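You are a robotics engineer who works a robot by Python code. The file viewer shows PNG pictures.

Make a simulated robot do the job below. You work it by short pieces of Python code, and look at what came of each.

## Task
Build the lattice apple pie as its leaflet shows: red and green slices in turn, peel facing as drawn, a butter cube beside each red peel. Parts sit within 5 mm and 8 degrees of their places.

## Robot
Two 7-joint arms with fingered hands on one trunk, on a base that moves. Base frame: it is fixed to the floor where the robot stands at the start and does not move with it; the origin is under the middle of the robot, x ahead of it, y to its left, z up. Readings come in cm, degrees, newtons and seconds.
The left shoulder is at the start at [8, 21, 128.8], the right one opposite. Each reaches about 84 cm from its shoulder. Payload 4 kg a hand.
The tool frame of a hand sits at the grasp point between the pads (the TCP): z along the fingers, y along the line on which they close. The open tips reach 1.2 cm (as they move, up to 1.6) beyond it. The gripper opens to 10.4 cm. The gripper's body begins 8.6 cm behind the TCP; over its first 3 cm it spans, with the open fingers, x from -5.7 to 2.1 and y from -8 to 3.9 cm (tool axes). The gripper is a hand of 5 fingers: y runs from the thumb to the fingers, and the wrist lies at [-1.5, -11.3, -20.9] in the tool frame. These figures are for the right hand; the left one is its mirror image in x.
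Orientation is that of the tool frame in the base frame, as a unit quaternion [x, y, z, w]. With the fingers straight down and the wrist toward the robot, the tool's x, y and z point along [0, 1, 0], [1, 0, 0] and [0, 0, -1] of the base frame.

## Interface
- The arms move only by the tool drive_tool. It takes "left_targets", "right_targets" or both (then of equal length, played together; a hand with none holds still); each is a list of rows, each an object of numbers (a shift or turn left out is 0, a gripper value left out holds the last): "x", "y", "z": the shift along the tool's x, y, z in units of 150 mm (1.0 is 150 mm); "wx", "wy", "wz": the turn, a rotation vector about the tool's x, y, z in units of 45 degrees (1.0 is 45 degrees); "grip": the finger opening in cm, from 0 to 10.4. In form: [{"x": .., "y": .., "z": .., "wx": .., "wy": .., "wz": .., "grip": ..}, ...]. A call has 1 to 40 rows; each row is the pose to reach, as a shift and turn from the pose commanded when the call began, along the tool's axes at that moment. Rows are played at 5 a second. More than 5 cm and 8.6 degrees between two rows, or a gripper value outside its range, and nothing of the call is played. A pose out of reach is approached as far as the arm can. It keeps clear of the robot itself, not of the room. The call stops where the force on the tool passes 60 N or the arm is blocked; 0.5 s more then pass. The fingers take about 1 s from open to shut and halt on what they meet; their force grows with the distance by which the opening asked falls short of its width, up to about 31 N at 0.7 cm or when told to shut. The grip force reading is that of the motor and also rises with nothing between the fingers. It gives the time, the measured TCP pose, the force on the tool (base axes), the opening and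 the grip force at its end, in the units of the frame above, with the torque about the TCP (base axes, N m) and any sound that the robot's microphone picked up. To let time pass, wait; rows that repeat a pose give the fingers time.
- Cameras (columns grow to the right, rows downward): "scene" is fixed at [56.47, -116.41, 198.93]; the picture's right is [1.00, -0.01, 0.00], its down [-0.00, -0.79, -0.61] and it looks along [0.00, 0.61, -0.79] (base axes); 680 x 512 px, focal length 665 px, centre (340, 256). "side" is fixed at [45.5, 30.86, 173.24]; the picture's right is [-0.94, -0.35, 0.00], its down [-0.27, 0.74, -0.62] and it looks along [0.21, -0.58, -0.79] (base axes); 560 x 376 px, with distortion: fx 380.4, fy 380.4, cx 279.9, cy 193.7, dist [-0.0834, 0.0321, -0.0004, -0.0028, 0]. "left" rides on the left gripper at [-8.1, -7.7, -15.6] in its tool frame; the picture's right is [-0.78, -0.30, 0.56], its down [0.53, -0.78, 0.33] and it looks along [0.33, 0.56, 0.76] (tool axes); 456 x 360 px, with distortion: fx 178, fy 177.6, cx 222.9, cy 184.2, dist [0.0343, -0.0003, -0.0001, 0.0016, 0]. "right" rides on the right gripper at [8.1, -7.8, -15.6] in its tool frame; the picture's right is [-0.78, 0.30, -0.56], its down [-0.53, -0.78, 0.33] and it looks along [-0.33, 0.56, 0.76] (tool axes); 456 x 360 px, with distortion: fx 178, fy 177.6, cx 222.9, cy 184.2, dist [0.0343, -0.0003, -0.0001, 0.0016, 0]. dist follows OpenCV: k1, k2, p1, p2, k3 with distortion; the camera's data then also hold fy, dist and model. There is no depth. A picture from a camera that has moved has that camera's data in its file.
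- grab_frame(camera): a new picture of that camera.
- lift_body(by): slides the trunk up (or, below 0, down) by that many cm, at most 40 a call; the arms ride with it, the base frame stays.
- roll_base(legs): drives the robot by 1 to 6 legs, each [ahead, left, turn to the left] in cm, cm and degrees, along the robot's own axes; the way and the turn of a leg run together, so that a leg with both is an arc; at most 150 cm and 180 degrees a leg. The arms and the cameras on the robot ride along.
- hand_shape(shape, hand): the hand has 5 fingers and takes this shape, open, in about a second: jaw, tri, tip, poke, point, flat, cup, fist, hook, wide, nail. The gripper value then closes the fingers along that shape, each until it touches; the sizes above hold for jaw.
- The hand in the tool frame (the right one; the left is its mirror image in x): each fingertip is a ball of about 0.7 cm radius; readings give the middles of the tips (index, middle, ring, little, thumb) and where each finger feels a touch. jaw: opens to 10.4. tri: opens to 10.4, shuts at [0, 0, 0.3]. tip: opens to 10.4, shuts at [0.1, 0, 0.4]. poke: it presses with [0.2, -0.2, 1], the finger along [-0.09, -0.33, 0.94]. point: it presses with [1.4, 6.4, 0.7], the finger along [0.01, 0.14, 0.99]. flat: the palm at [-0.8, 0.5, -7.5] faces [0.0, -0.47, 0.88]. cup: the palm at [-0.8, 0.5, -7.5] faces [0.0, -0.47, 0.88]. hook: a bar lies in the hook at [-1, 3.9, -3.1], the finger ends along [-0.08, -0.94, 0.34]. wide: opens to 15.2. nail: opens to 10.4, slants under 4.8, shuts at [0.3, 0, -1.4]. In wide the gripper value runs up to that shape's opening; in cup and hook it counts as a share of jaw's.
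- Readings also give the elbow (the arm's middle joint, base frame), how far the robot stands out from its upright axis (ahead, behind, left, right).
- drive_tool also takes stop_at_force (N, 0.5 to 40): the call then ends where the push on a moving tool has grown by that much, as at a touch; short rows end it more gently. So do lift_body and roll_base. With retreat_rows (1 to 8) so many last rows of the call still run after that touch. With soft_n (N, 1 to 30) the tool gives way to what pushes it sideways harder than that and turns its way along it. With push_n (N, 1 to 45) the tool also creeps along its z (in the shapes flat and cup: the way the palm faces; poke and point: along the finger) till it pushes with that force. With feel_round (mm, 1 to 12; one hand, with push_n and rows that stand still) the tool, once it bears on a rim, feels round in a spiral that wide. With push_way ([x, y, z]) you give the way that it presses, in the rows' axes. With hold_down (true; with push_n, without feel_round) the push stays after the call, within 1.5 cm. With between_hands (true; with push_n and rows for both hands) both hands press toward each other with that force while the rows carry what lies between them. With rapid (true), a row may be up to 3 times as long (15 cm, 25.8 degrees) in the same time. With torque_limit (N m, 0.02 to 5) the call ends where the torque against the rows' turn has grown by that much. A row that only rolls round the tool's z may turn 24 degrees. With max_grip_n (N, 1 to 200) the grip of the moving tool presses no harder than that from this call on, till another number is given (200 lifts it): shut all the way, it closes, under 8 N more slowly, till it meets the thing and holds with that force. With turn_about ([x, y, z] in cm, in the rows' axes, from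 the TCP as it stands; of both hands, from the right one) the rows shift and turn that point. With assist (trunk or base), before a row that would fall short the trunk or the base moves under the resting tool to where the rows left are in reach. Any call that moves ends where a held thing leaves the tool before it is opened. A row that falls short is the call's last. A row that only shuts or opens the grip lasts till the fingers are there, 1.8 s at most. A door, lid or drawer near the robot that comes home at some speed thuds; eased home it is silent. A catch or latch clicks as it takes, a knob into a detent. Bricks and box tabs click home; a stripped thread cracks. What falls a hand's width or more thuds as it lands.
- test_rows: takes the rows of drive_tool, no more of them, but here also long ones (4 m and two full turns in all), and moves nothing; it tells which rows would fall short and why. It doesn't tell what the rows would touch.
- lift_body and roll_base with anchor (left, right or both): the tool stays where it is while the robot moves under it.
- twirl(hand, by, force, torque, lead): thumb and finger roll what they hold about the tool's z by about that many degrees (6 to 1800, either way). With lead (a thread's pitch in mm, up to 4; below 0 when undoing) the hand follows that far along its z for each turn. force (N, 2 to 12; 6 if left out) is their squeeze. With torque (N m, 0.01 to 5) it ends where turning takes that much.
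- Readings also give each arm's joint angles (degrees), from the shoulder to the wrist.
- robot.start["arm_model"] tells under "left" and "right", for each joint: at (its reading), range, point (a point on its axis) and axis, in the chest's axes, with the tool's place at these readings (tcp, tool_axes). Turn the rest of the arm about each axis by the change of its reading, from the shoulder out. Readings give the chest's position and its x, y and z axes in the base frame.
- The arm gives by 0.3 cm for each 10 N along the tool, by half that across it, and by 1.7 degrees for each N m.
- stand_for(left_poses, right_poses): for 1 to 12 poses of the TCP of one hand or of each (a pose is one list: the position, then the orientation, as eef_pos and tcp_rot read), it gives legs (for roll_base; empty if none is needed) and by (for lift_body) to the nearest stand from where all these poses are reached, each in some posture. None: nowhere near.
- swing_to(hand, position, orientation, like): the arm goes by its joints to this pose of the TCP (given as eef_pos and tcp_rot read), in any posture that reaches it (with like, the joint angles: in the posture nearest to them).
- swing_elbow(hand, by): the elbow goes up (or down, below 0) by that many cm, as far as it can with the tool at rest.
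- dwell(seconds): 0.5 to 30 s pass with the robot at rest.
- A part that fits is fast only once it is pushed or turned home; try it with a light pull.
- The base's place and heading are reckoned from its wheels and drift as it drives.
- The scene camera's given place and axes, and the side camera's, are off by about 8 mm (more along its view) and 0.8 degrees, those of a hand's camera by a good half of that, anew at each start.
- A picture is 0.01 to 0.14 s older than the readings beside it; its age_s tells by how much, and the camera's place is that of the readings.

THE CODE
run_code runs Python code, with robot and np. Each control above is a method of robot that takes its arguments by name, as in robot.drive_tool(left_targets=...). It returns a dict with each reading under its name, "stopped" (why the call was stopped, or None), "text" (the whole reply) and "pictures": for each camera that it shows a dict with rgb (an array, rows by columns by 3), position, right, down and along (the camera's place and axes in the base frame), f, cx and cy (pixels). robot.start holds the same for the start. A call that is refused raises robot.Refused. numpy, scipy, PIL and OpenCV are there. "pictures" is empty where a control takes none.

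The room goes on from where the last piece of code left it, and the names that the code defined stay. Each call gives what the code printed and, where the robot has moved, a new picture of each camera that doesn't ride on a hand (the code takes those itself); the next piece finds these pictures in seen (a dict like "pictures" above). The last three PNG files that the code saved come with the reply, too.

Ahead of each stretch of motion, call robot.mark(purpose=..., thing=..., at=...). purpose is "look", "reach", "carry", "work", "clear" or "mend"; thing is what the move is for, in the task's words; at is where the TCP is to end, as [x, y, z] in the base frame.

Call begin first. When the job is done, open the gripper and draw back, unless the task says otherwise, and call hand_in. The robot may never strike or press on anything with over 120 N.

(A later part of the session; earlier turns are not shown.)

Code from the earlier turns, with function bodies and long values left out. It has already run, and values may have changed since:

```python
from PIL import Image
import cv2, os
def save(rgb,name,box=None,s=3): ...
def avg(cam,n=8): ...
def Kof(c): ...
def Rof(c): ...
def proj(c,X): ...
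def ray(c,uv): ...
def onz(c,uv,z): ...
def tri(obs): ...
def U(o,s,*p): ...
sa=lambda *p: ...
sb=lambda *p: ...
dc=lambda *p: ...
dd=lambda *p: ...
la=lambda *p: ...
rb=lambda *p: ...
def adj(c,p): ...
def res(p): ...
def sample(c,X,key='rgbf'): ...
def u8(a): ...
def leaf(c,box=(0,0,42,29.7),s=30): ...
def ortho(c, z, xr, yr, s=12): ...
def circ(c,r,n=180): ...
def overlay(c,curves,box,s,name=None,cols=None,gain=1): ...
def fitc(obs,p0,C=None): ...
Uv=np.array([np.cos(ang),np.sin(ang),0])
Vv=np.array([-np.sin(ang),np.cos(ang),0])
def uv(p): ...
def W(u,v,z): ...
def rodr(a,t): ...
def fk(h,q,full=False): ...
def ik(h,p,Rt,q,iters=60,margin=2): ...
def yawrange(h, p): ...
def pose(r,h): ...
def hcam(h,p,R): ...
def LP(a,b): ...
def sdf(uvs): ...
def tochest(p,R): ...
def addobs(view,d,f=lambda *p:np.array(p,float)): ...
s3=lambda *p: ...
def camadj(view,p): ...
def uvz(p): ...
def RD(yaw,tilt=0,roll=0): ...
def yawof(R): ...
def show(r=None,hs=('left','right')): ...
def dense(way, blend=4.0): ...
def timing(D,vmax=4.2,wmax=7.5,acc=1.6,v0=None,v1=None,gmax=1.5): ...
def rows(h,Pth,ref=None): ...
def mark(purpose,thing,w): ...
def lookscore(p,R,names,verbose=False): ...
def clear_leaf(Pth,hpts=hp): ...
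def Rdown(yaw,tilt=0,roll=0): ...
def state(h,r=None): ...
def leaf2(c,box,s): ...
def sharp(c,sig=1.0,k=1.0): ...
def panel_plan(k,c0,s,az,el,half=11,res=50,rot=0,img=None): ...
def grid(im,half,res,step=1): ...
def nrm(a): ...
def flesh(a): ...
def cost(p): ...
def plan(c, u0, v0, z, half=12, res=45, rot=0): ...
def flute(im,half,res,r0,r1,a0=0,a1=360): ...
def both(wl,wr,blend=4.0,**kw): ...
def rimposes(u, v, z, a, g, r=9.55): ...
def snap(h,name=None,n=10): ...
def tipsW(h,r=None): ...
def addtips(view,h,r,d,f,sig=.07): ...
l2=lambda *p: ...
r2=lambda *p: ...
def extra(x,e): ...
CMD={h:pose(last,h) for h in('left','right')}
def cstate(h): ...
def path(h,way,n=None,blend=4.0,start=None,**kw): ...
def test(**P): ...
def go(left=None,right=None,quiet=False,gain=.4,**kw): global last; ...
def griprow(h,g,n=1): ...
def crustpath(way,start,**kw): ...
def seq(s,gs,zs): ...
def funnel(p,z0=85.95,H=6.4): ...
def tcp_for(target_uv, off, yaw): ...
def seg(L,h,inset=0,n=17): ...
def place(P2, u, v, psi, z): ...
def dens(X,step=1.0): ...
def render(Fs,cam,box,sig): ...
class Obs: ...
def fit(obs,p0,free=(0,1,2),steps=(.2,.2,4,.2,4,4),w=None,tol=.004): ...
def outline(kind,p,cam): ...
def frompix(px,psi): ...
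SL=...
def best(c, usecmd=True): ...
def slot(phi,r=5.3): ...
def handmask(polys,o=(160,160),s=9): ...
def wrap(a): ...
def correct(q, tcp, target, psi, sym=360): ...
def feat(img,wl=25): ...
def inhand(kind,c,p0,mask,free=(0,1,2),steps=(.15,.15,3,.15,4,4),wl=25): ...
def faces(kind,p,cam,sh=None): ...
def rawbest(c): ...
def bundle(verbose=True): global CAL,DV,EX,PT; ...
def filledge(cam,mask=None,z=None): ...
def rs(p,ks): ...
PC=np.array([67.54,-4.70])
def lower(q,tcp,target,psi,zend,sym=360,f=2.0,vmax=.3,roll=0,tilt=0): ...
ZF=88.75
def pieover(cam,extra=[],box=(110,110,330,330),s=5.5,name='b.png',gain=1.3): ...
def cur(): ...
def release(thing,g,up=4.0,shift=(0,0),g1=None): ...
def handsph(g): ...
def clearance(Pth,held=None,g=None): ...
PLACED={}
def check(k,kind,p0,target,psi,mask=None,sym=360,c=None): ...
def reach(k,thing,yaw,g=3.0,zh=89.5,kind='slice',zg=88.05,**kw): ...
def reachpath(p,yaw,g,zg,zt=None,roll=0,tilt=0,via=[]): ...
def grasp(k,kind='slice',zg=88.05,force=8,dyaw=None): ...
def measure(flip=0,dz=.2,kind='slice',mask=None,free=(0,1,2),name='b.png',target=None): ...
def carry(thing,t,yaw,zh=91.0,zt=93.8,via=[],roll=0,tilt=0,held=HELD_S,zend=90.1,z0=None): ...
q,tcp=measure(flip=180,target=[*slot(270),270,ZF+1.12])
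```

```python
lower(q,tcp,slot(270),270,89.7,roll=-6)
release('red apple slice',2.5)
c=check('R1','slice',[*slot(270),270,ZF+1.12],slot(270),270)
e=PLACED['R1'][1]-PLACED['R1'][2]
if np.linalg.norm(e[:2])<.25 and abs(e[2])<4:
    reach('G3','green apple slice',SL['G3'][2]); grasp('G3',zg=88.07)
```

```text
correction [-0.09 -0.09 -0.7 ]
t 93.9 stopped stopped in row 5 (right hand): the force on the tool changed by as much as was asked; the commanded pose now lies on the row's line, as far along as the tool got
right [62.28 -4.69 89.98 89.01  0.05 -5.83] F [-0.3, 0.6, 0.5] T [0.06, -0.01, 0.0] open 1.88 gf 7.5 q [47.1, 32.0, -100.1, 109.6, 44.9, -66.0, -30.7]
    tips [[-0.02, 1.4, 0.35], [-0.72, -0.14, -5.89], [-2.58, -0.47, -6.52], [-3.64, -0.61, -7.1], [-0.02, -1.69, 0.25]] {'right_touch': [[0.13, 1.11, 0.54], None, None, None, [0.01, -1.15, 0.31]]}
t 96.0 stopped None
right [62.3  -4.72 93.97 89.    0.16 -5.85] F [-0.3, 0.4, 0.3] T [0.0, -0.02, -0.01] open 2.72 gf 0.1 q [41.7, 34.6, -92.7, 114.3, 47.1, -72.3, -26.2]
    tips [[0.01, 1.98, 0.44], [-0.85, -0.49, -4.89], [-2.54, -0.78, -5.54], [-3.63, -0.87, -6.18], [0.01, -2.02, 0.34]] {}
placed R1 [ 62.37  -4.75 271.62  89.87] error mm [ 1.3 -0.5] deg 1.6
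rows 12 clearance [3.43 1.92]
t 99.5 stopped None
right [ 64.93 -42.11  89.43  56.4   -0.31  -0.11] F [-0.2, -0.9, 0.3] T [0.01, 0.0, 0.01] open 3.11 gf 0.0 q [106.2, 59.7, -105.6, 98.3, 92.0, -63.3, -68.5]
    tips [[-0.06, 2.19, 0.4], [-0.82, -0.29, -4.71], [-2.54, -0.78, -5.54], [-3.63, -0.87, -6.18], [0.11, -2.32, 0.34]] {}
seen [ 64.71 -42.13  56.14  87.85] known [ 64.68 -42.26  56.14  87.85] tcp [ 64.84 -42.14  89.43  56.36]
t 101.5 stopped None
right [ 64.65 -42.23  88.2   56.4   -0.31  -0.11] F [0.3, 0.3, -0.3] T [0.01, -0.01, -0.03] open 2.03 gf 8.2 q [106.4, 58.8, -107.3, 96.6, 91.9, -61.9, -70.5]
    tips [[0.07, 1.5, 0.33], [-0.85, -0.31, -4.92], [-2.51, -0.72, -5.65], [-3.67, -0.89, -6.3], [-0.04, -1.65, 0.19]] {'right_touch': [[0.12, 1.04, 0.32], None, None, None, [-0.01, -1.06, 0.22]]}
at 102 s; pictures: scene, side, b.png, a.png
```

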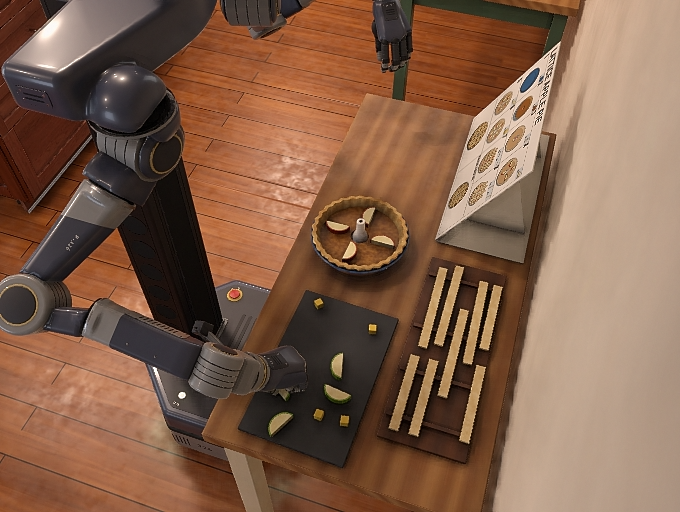

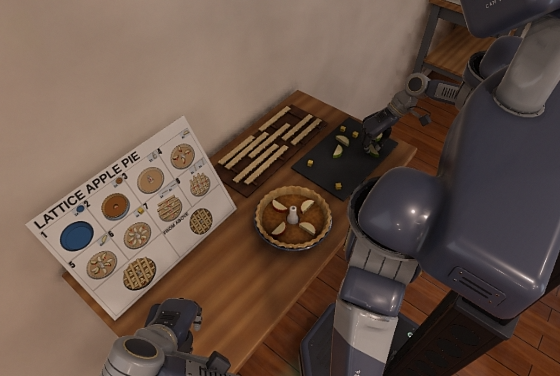

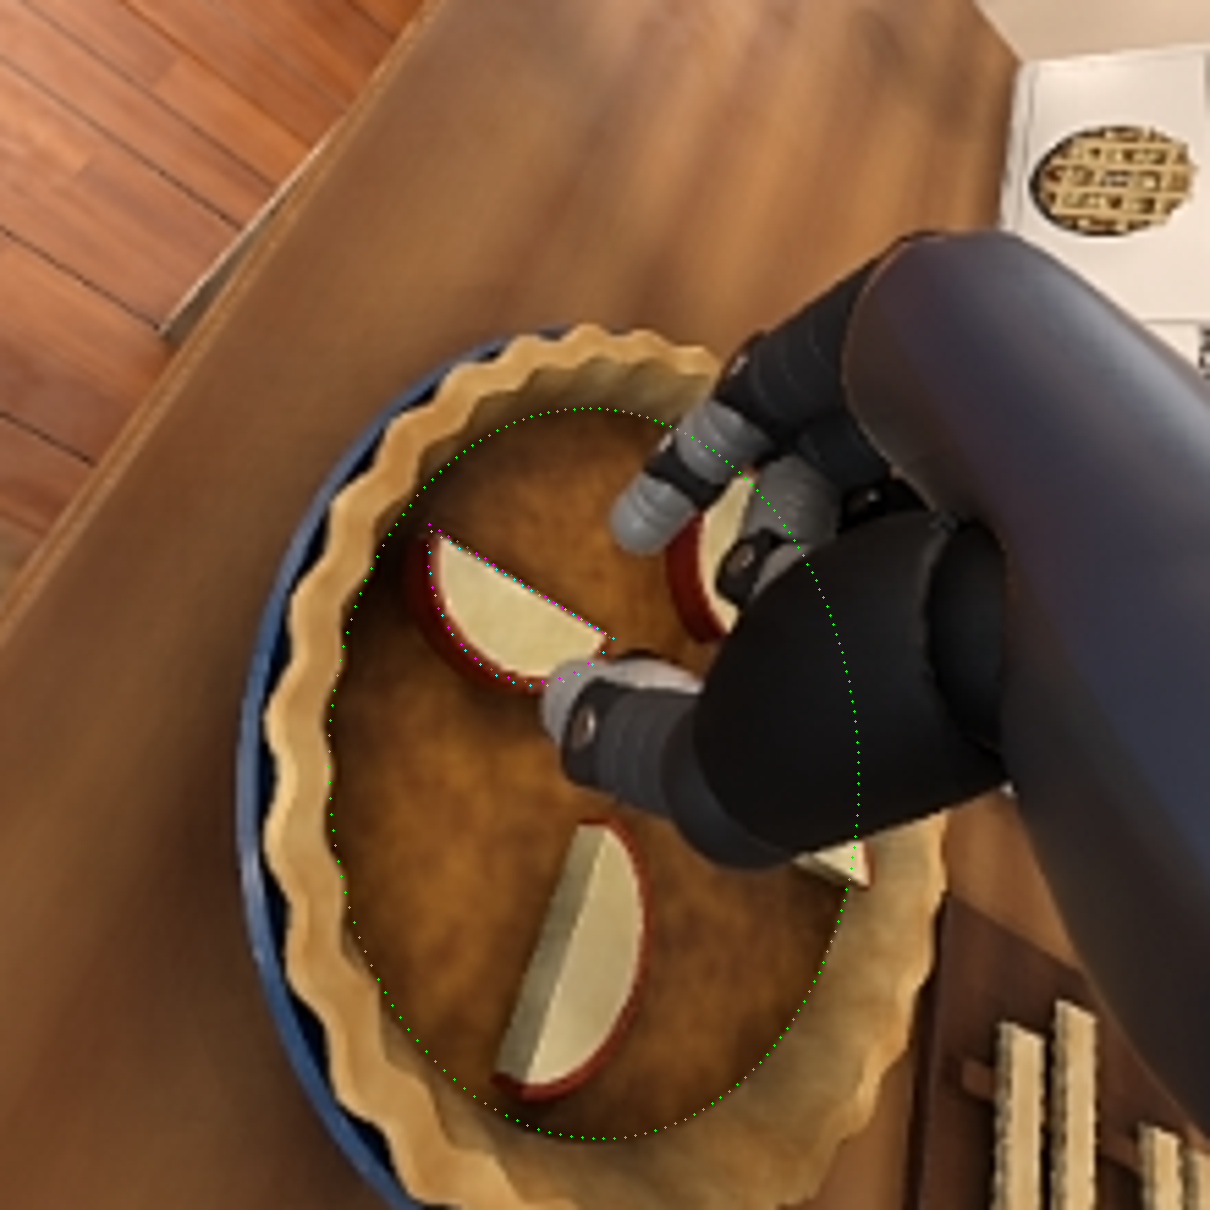

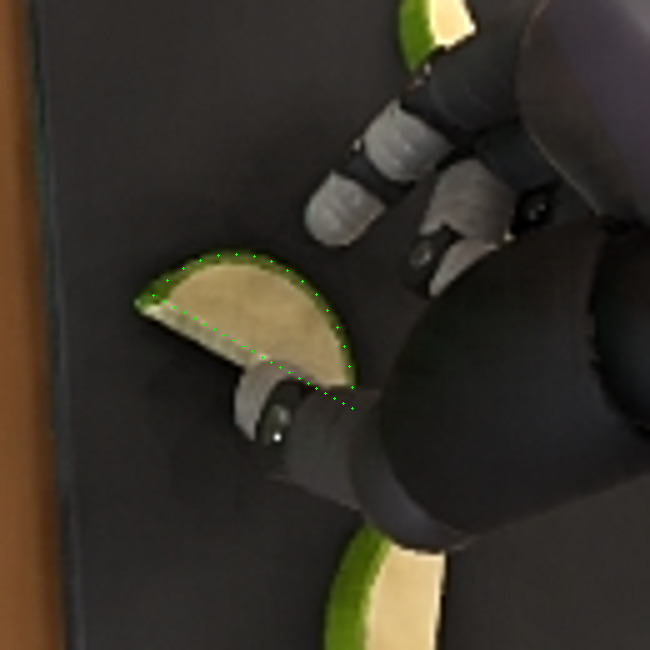

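```python
def audit(name='c.png',keys=None,z=None):
    Sc=avg('scene',5); Sp=avg('side',5); cs=camadj(('scene',Sc,0),CAL); cd=camadj(('side',Sp,0),CAL); ims=[]
    for k in keys or PLACED:
        kind,q,tg=PLACED[k]; o=[]
        for cam,ck in((cs,'scene'),(cd,'side')):
            p=fit([Obs(kind,q,cam,ck,pad=2)],q); o.append(np.r_[(p[:2]-tg[:2])*10,p[2]-tg[2]])
        print(k,'hand',np.r_[(q[:2]-tg[:2])*10,q[2]-tg[2]].round(1),'scene',o[0].round(1),'side',o[1].round(1))
    for cam,g_ in((cs,1.1),(cd,1.5)):
        im=u8(plan(cam,*PC,z or ZF+1.12,11.5,32)*g_)
        for k,(kind,q,tg) in PLACED.items():
            X=outline(kind,tg,cam); P2=np.stack([11.5-(X@Vv-PC[1]),11.5-(X@Uv-PC[0])],1)*32
            for p in P2: cv2.circle(im,(int(p[0]),int(p[1])),1,(0,0,255),-1)
        ims.append(im)
    Image.fromarray(np.hstack(ims)).save(name)
audit()
carry('green apple slice',slot(45),45,zh=91.5)
q,tcp=measure(target=[*slot(45),45,ZF+1.12],dz=.27)
```

```text
R3 hand [-0.1 -0.9 -1.7] scene [-1.5 -0.6 -2.3] side [-1.9 -0.4 -1.2]
R4 hand [ 0.2 -0.2 -0.5] scene [ 0.3 -0.5  0.2] side [-0.2 -0.4  0.5]
R2 hand [ 0.5 -0.1 -0.5] scene [ 1.3 -1.1  4.6] side [-0.4  0.9 -0.5]
R1 hand [ 1.3 -0.5  1.6] scene [ 1.4 -2.   1.4] side [ 1.6 -1.6  2. ]
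rows 13 clearance [1.6  1.16]
t 104.8 stopped None
right [71.47 -8.48 91.49 45.   -0.06 -0.1 ] F [0.2, -0.9, 0.8] T [0.03, 0.0, -0.03] open 1.96 gf 8.5 q [44.7, 37.4, -94.6, 107.5, 28.4, -65.1, 15.8]
    tips [[0.07, 1.5, 0.33], [-0.81, -0.13, -5.85], [-2.47, -0.51, -6.51], [-3.7, -0.62, -6.99], [0.08, -1.71, 0.25]] {'right_touch': [[0.09, 0.99, 0.29], None, None, None, [0.07, -1.13, 0.27]]}
in hand [71.4  -8.43 46.22 91.19] [71.4  -8.37 47.69 91.19] tcp [71.43 -8.46 91.46 45.04] off [-0.03  0.07] 1.9
at 105 s; pictures: scene, side, c.png, b.png
```

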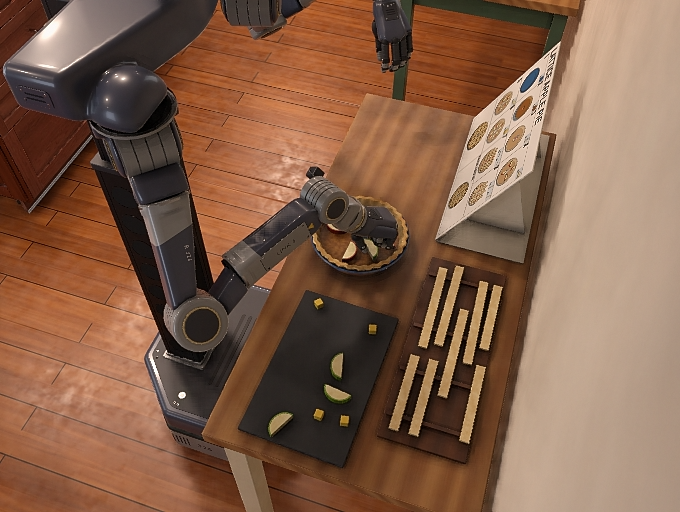

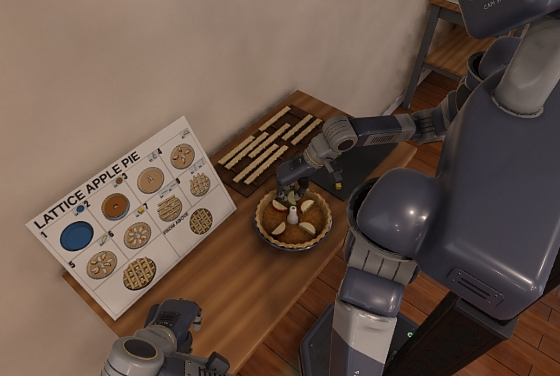

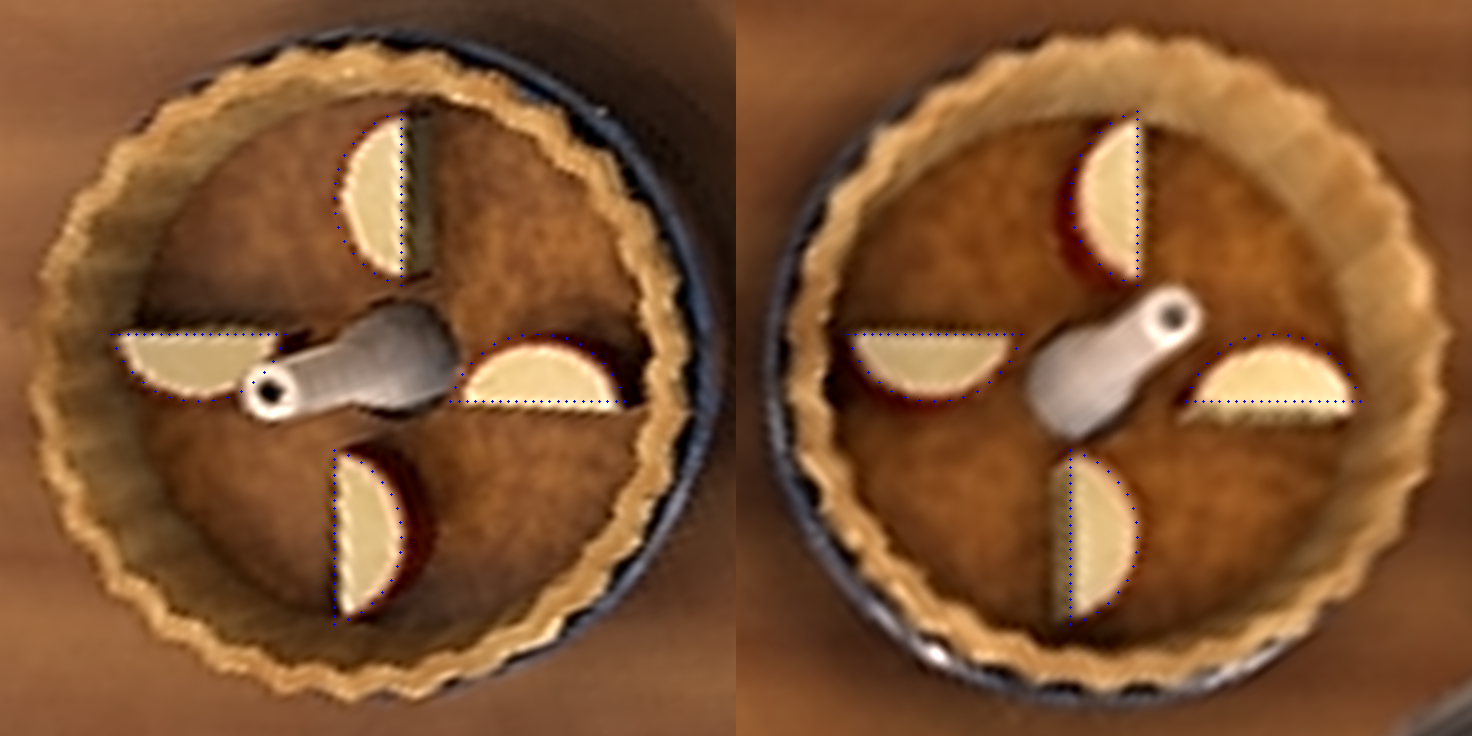

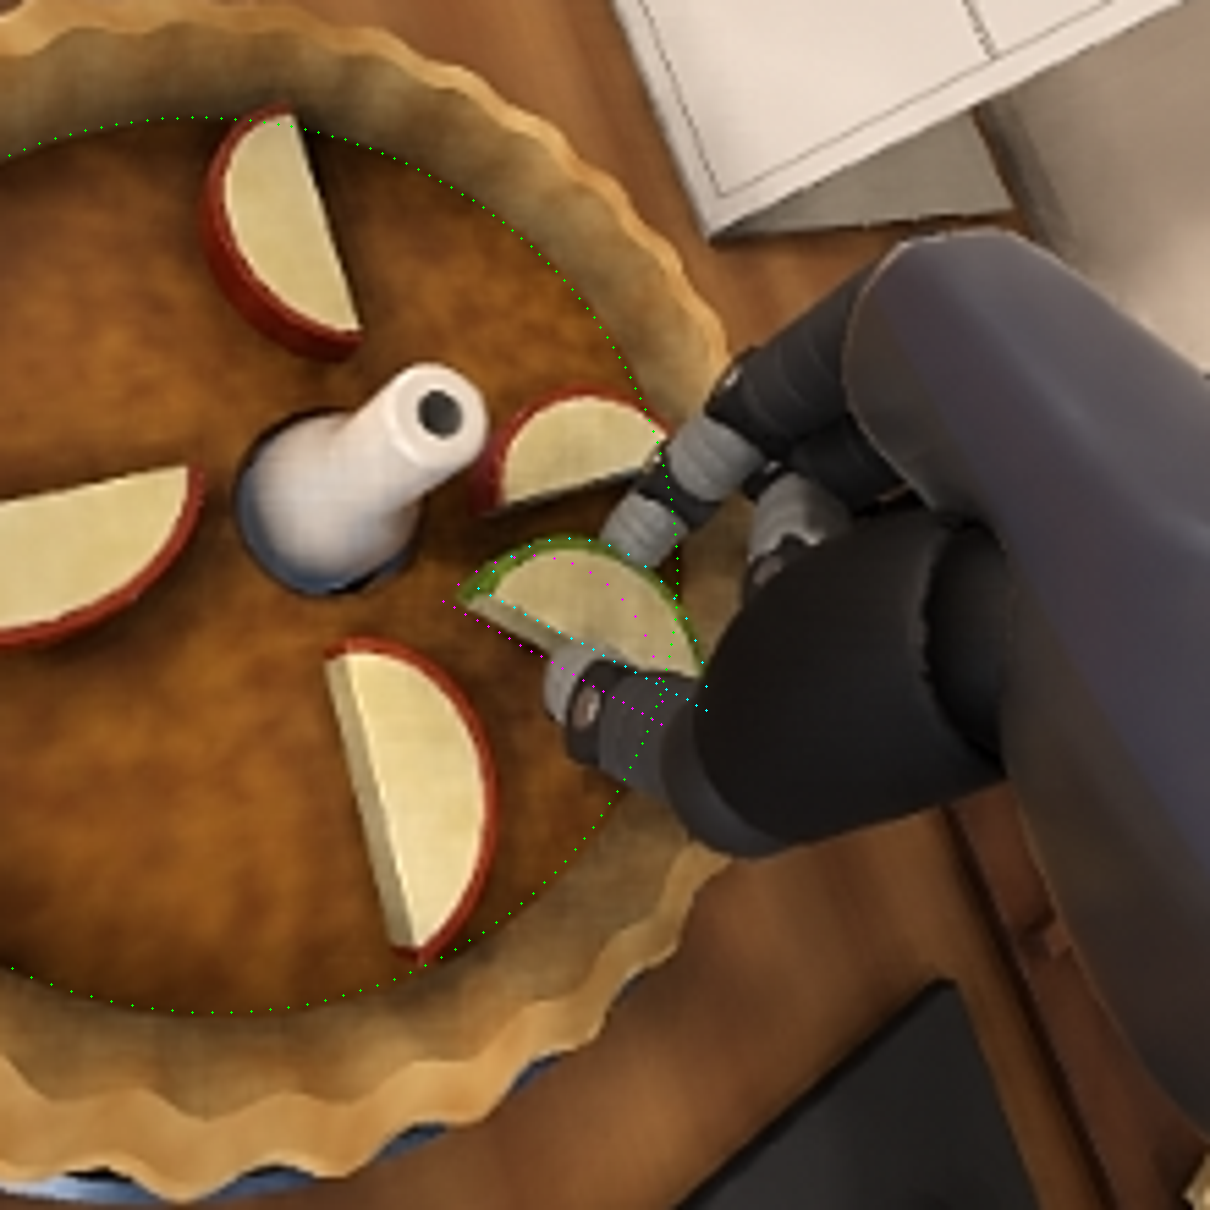

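```python
q[2]-=1.5
lower(q,tcp,slot(45),45,89.7)
release('green apple slice',2.5)
c=check('G3','slice',[*slot(45),45,ZF+1.12],slot(45),45)
def trial(way):
    tr=robot.test_rows(right_targets=rows('right',np.array([list(w)+[0]*(7-len(w)) for w in way],float),CMD['right'])); return tr['text'].split('\nright fingertips')[0]
for k,py,phi,y,ro in(('G4',-25.8,135,-45,-6),('G1',14.8,225,45,-6),('G2',83.4,315,135,-6),('G2',-96.6,315,-45,0)):
    p=SL[k]; t=slot(phi)
    print(k,py,y,trial([[p[0],p[1],93,py,0,ro],[p[0],p[1],88,py,0,ro],[p[0],p[1],94,py,0,ro],[t[0],t[1],95,y,0,ro],[t[0],t[1],90,y,0,ro]]))
```

```text
correction [-0.11 -0.05 -0.46]
t 106.5 stopped stopped in row 6 (right hand): the force on the tool changed by as much as was asked; the commanded pose now lies on the row's line, as far along as the tool got
right [71.32 -8.56 90.16 44.74 -0.1   0.06] F [0.4, 0.1, 0.6] T [0.0, -0.02, 0.01] open 1.96 gf 8.2 q [46.3, 36.0, -96.6, 106.4, 26.8, -63.4, 15.5]
    tips [[0.0, 1.47, 0.43], [-0.81, -0.13, -5.85], [-2.47, -0.51, -6.51], [-3.7, -0.62, -6.99], [-0.05, -1.73, 0.22]] {'right_touch': [[0.14, 1.0, 0.4], None, None, None, [0.01, -1.12, 0.18]]}
t 109.4 stopped None
right [71.18 -8.55 94.12 44.74 -0.1   0.06] F [0.1, 0.5, 0.1] T [0.07, 0.02, 0.01] open 2.66 gf 0.0 q [42.6, 39.0, -90.5, 111.0, 30.1, -70.2, 17.1]
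    tips [[-0.06, 1.91, 0.37], [-0.83, -0.39, -4.82], [-2.61, -0.68, -5.49], [-3.65, -0.81, -6.19], [-0.04, -2.02, 0.29]] {}
placed G3 [71.23 -8.49 48.28 89.87] error mm [-0.6 -0.4] deg 3.3
G4 -25.8 -45 every row is in reach
G1 14.8 45 every row is in reach
G2 83.4 135 every row is in reach
G2 -96.6 -45 every row is in reach
at 109 s; pictures: scene, side, b.png
```

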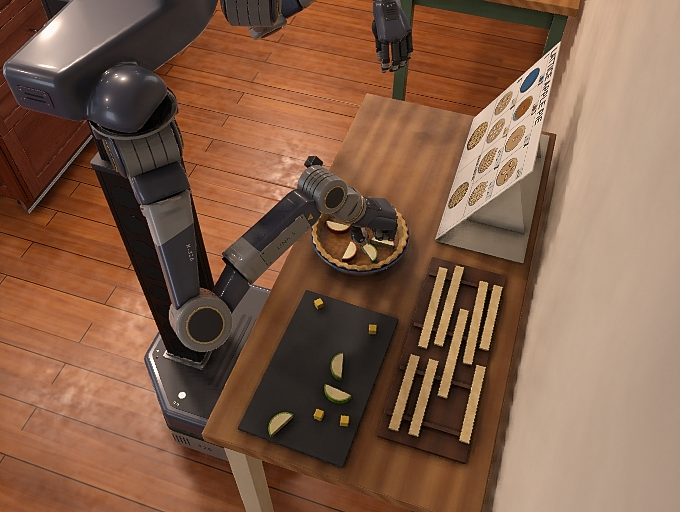

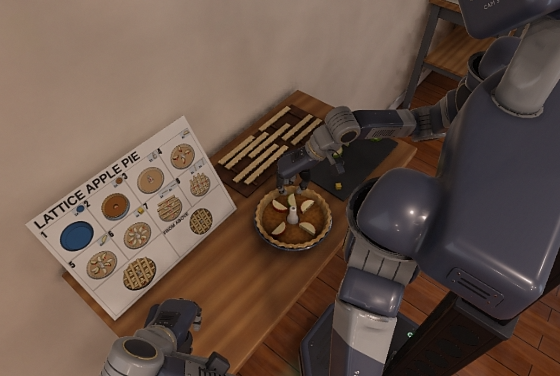

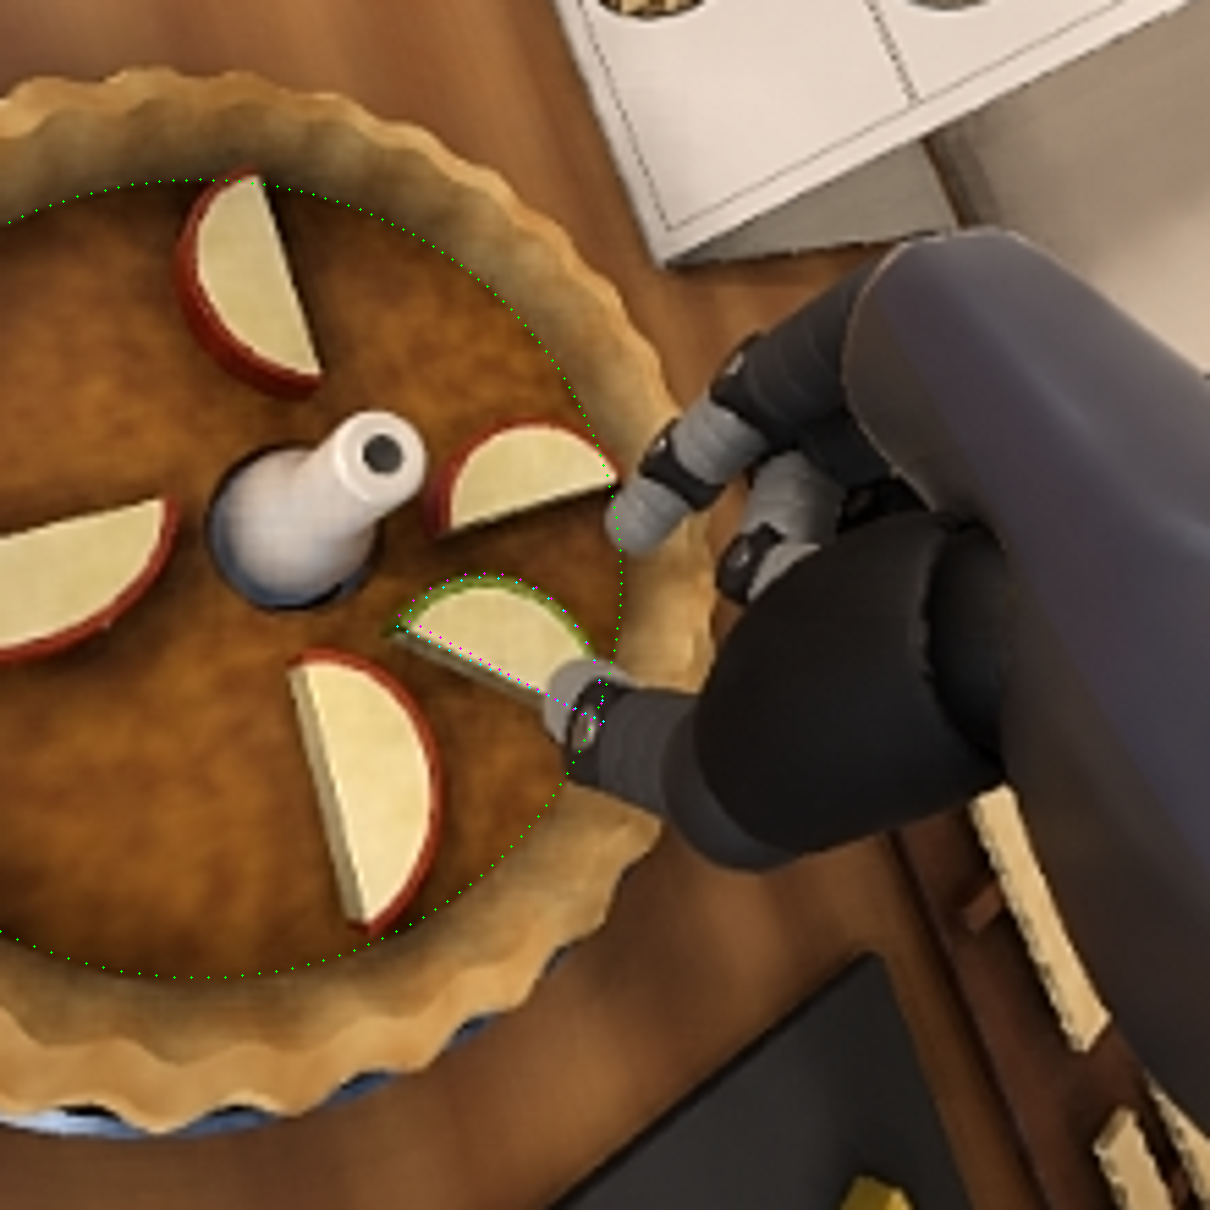

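```python
reach('G4','green apple slice',SL['G4'][2]-180,roll=-6); grasp('G4',zg=88.07)
audit(keys=['G3','R3','R4'])
```

```text
rows 13 clearance [4.94 2.16]
t 112.8 stopped None
right [ 66.17 -49.29  89.39 -25.87  -0.04  -6.11] F [-0.4, 0.0, 0.9] T [0.01, 0.02, 0.0] open 3.15 gf 0.1 q [99.9, 75.4, -127.3, 115.0, 16.2, -52.9, 73.9]
    tips [[0.07, 2.2, 0.37], [-0.68, -0.46, -4.7], [-2.61, -0.68, -5.49], [-3.65, -0.81, -6.19], [0.02, -2.17, 0.29]] {}
seen [ 66.43 -49.05 154.22  87.85] known [ 66.47 -49.05 154.22  87.85] tcp [ 66.07 -49.21  89.39 -25.89]
t 114.6 stopped None
right [ 66.49 -48.88  88.22 -25.87  -0.04  -6.11] F [-0.6, 0.0, -0.1] T [0.02, -0.01, 0.01] open 2.0 gf 7.9 q [99.0, 73.0, -127.9, 112.9, 14.4, -52.9, 74.2]
    tips [[-0.02, 1.49, 0.39], [-0.78, -0.42, -4.79], [-2.47, -0.73, -5.65], [-3.67, -0.79, -6.27], [-0.02, -1.8, 0.29]] {'right_touch': [[0.01, 0.86, 0.39], None, None, None, [0.05, -1.22, 0.34]]}
G3 hand [-0.6 -0.4  3.3] scene [-1.1 -0.8  2.5] side [-3.7  2.8  1.3]
R3 hand [-0.1 -0.9 -1.7] scene [-1.4 -0.7 -2.7] side [-1.2 -0.4 -1.9]
R4 hand [ 0.2 -0.2 -0.5] scene [ 0.1 -0.6  0.3] side [-0.2 -0.3 -0.2]
at 115 s; pictures: scene, side, a.png, c.png
```

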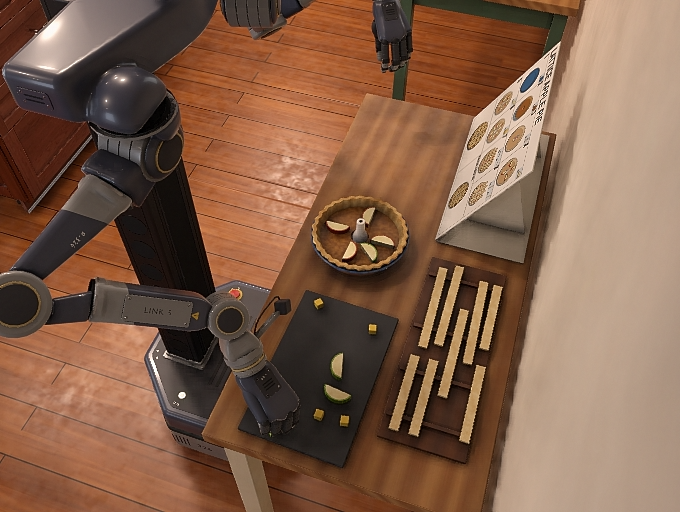

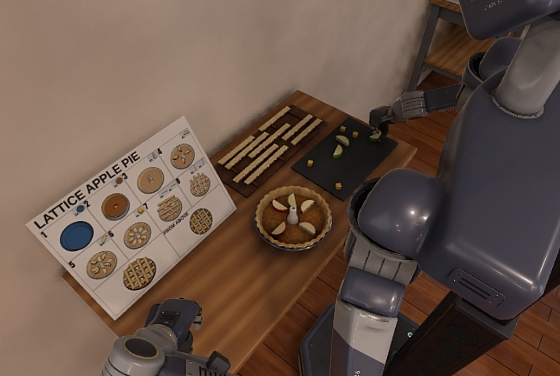

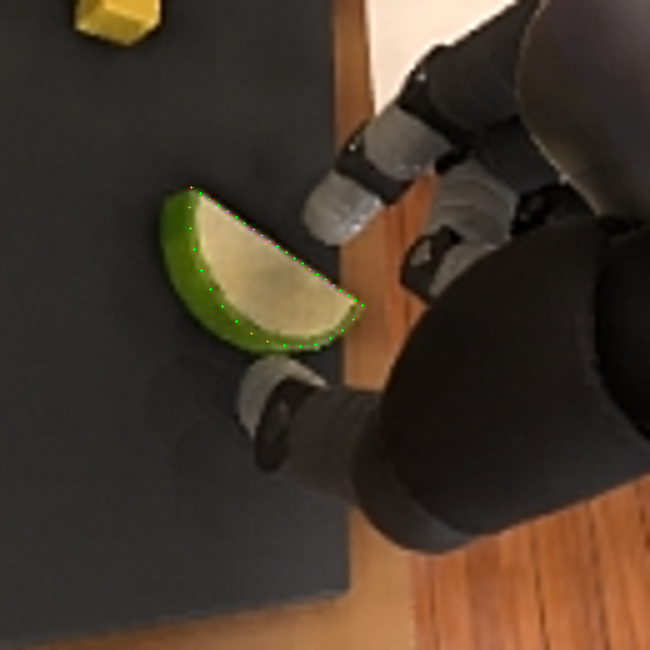

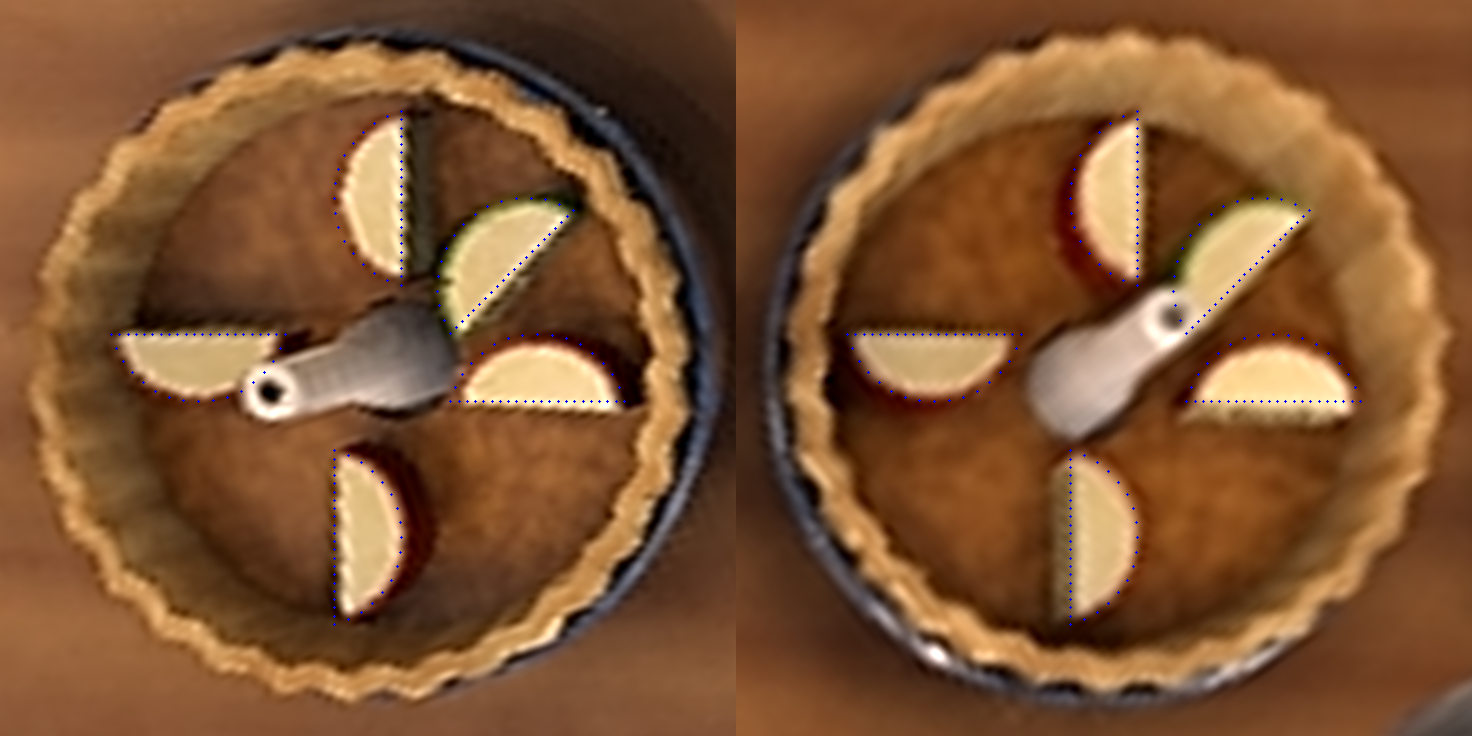

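```python
carry('green apple slice',slot(135),-45,zt=96.8,roll=-6,z0=94.5,zh=91.5)
q,tcp=measure(flip=180,target=[*slot(135),135,ZF+1.12],dz=.28)
```

```text
rows 17 clearance [1.42 1.25]
t 118.5 stopped None
right [ 71.48  -0.76  91.6  -45.09  -0.14  -5.92] F [0.3, 0.8, 0.5] T [0.01, 0.02, -0.02] open 1.94 gf 7.9 q [-21.5, 80.2, -110.5, 69.5, 67.4, -99.4, 138.8]
    tips [[-0.01, 1.43, 0.37], [-0.83, -0.19, -5.91], [-2.52, -0.37, -6.55], [-3.72, -0.64, -7.02], [-0.01, -1.78, 0.23]] {'right_touch': [[0.03, 1.02, 0.36], None, None, None, [0.1, -1.12, 0.16]]}
in hand [ 71.43  -0.91 135.96  91.36] [ 71.44  -0.91 136.24  91.36] tcp [ 71.51  -0.76  91.64 -45.1 ] off [-0.08 -0.15] 1.2
at 119 s; pictures: scene, side, b.png
```

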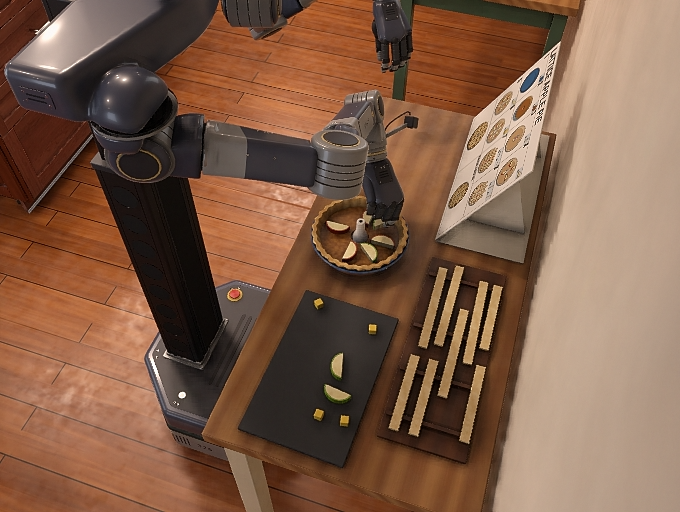

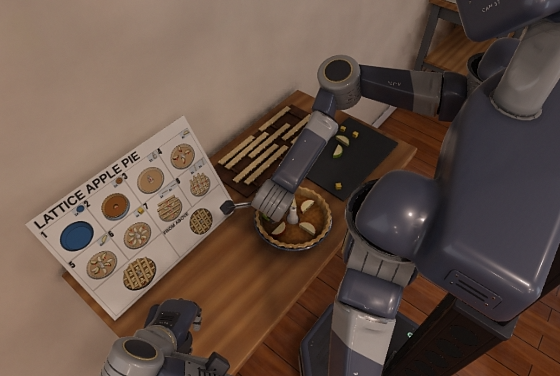

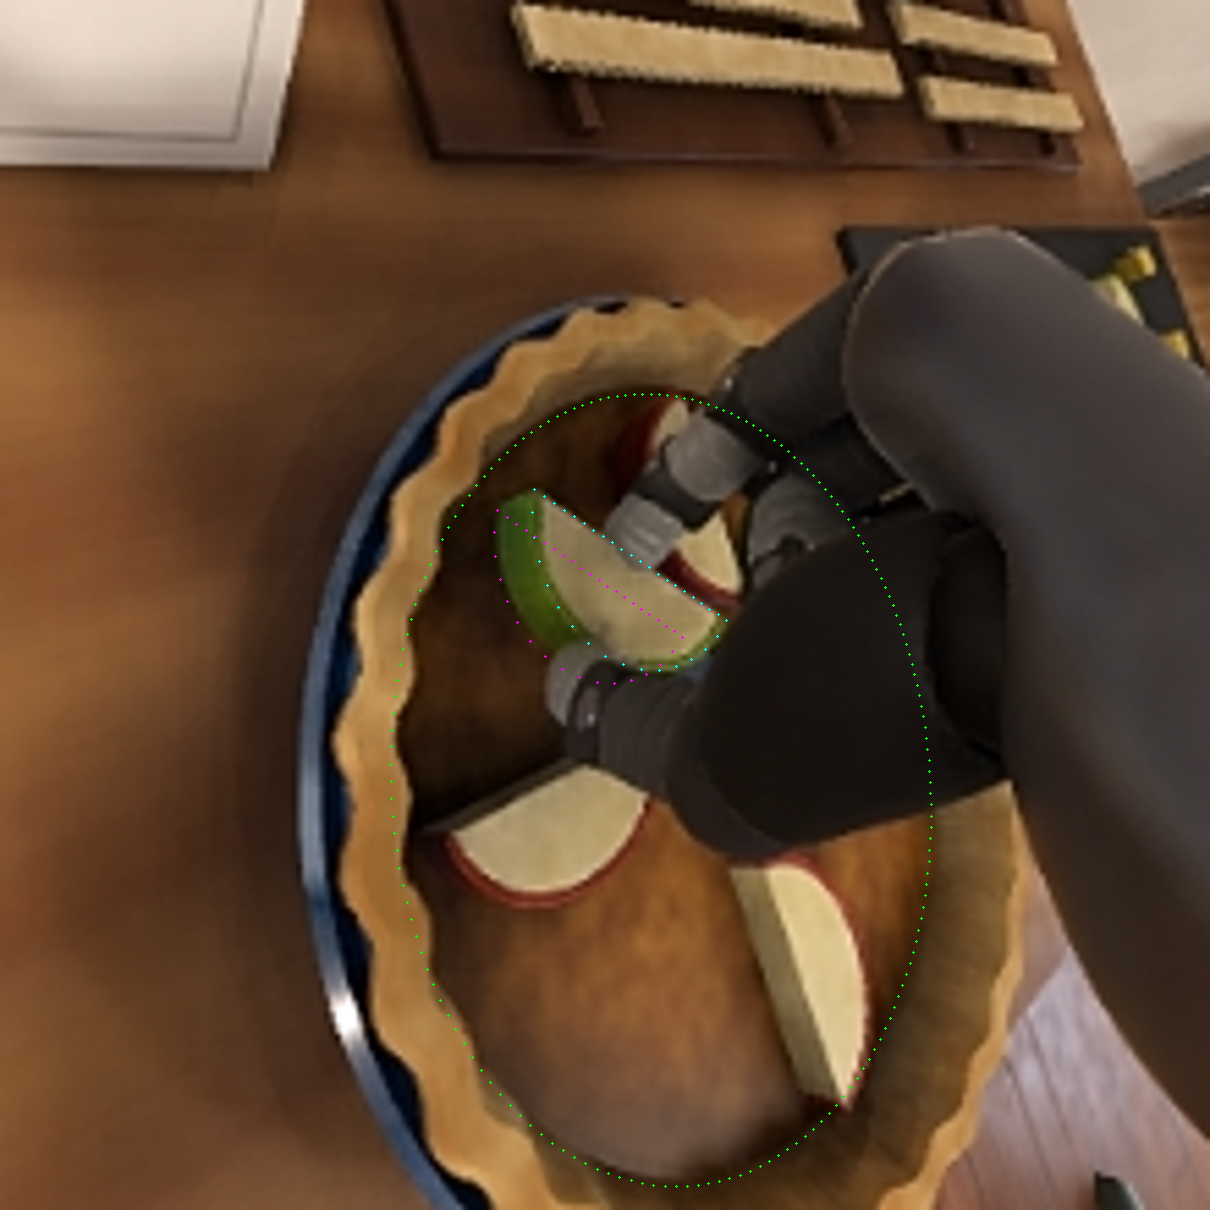

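```python
lower(q,tcp,slot(135),135,89.7,roll=-6)
release('green apple slice',2.5,up=4.5)
c=check('G4','slice',[*slot(135),135,ZF+1.12],slot(135),135)
e=PLACED['G4'][1]-PLACED['G4'][2]
if np.linalg.norm(e[:2])<.25 and abs(e[2])<4:
    reach('G1','green apple slice',SL['G1'][2]-180,roll=-6,zt=96.6,via=[[72,-11,96.0,-27,0,-6,3.0]]); grasp('G1',zg=88.07)
```

```text
correction [-0.15 -0.04 -1.1 ]
t 120.5 stopped stopped in row 7 (right hand): the force on the tool changed by as much as was asked; the commanded pose now lies on the row's line, as far along as the tool got
right [ 71.31  -0.94  90.17 -46.42   0.24  -5.82] F [-0.3, -0.5, -0.2] T [0.03, -0.01, -0.01] open 1.93 gf 8.2 q [-21.5, 78.2, -110.5, 68.0, 66.5, -98.5, 139.7]
    tips [[-0.01, 1.43, 0.37], [-0.83, -0.19, -5.91], [-2.52, -0.37, -6.55], [-3.72, -0.64, -7.02], [-0.01, -1.78, 0.23]] {'right_touch': [[0.0, 1.04, 0.22], None, None, None, [-0.02, -1.12, 0.12]]}
t 123.1 stopped None
right [ 71.23  -0.81  94.42 -46.42   0.24  -5.82] F [-0.3, -1.1, 0.1] T [-0.01, -0.02, 0.0] open 2.73 gf 0.0 q [-19.8, 82.2, -106.9, 72.3, 68.2, -103.5, 139.1]
    tips [[0.01, 2.04, 0.41], [-0.78, -0.45, -4.81], [-2.44, -0.73, -5.45], [-3.68, -0.82, -6.24], [-0.1, -2.03, 0.21]] {}
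placed G4 [ 71.22  -0.96 135.29  89.87] error mm [-0.6 -0. ] deg 0.3
rows 12 clearance [2.14 3.93]
t 126.5 stopped None
right [ 73.01 -35.33  89.53  14.85  -0.04  -6.49] F [-0.5, -0.9, -0.9] T [-0.01, -0.05, 0.03] open 3.19 gf 0.1 q [64.9, 91.8, -137.2, 112.6, 12.4, -33.1, 83.8]
    tips [[-0.04, 2.23, 0.35], [-0.8, -0.46, -4.69], [-2.47, -0.67, -5.43], [-3.68, -0.82, -6.24], [0.01, -2.25, 0.24]] {}
seen [ 72.86 -35.21 194.77  87.85] known [ 72.69 -35.19 194.77  87.85] tcp [ 73.04 -35.39  89.52  14.88]
t 128.7 stopped None
right [ 72.56 -35.12  88.17  14.93   0.04  -6.41] F [0.3, -0.3, 0.0] T [0.0, 0.02, 0.0] open 1.76 gf 7.7 q [65.4, 88.5, -137.9, 111.6, 9.9, -34.2, 83.6]
    tips [[0.08, 1.41, 0.39], [-0.79, -0.45, -5.21], [-2.54, -0.72, -5.9], [-3.59, -0.87, -6.61], [-0.03, -1.63, 0.28]] {'right_touch': [[0.13, 0.93, 0.39], None, None, None, [-0.06, -1.17, 0.32]]}
at 129 s; pictures: scene, side, b.png, a.png
```

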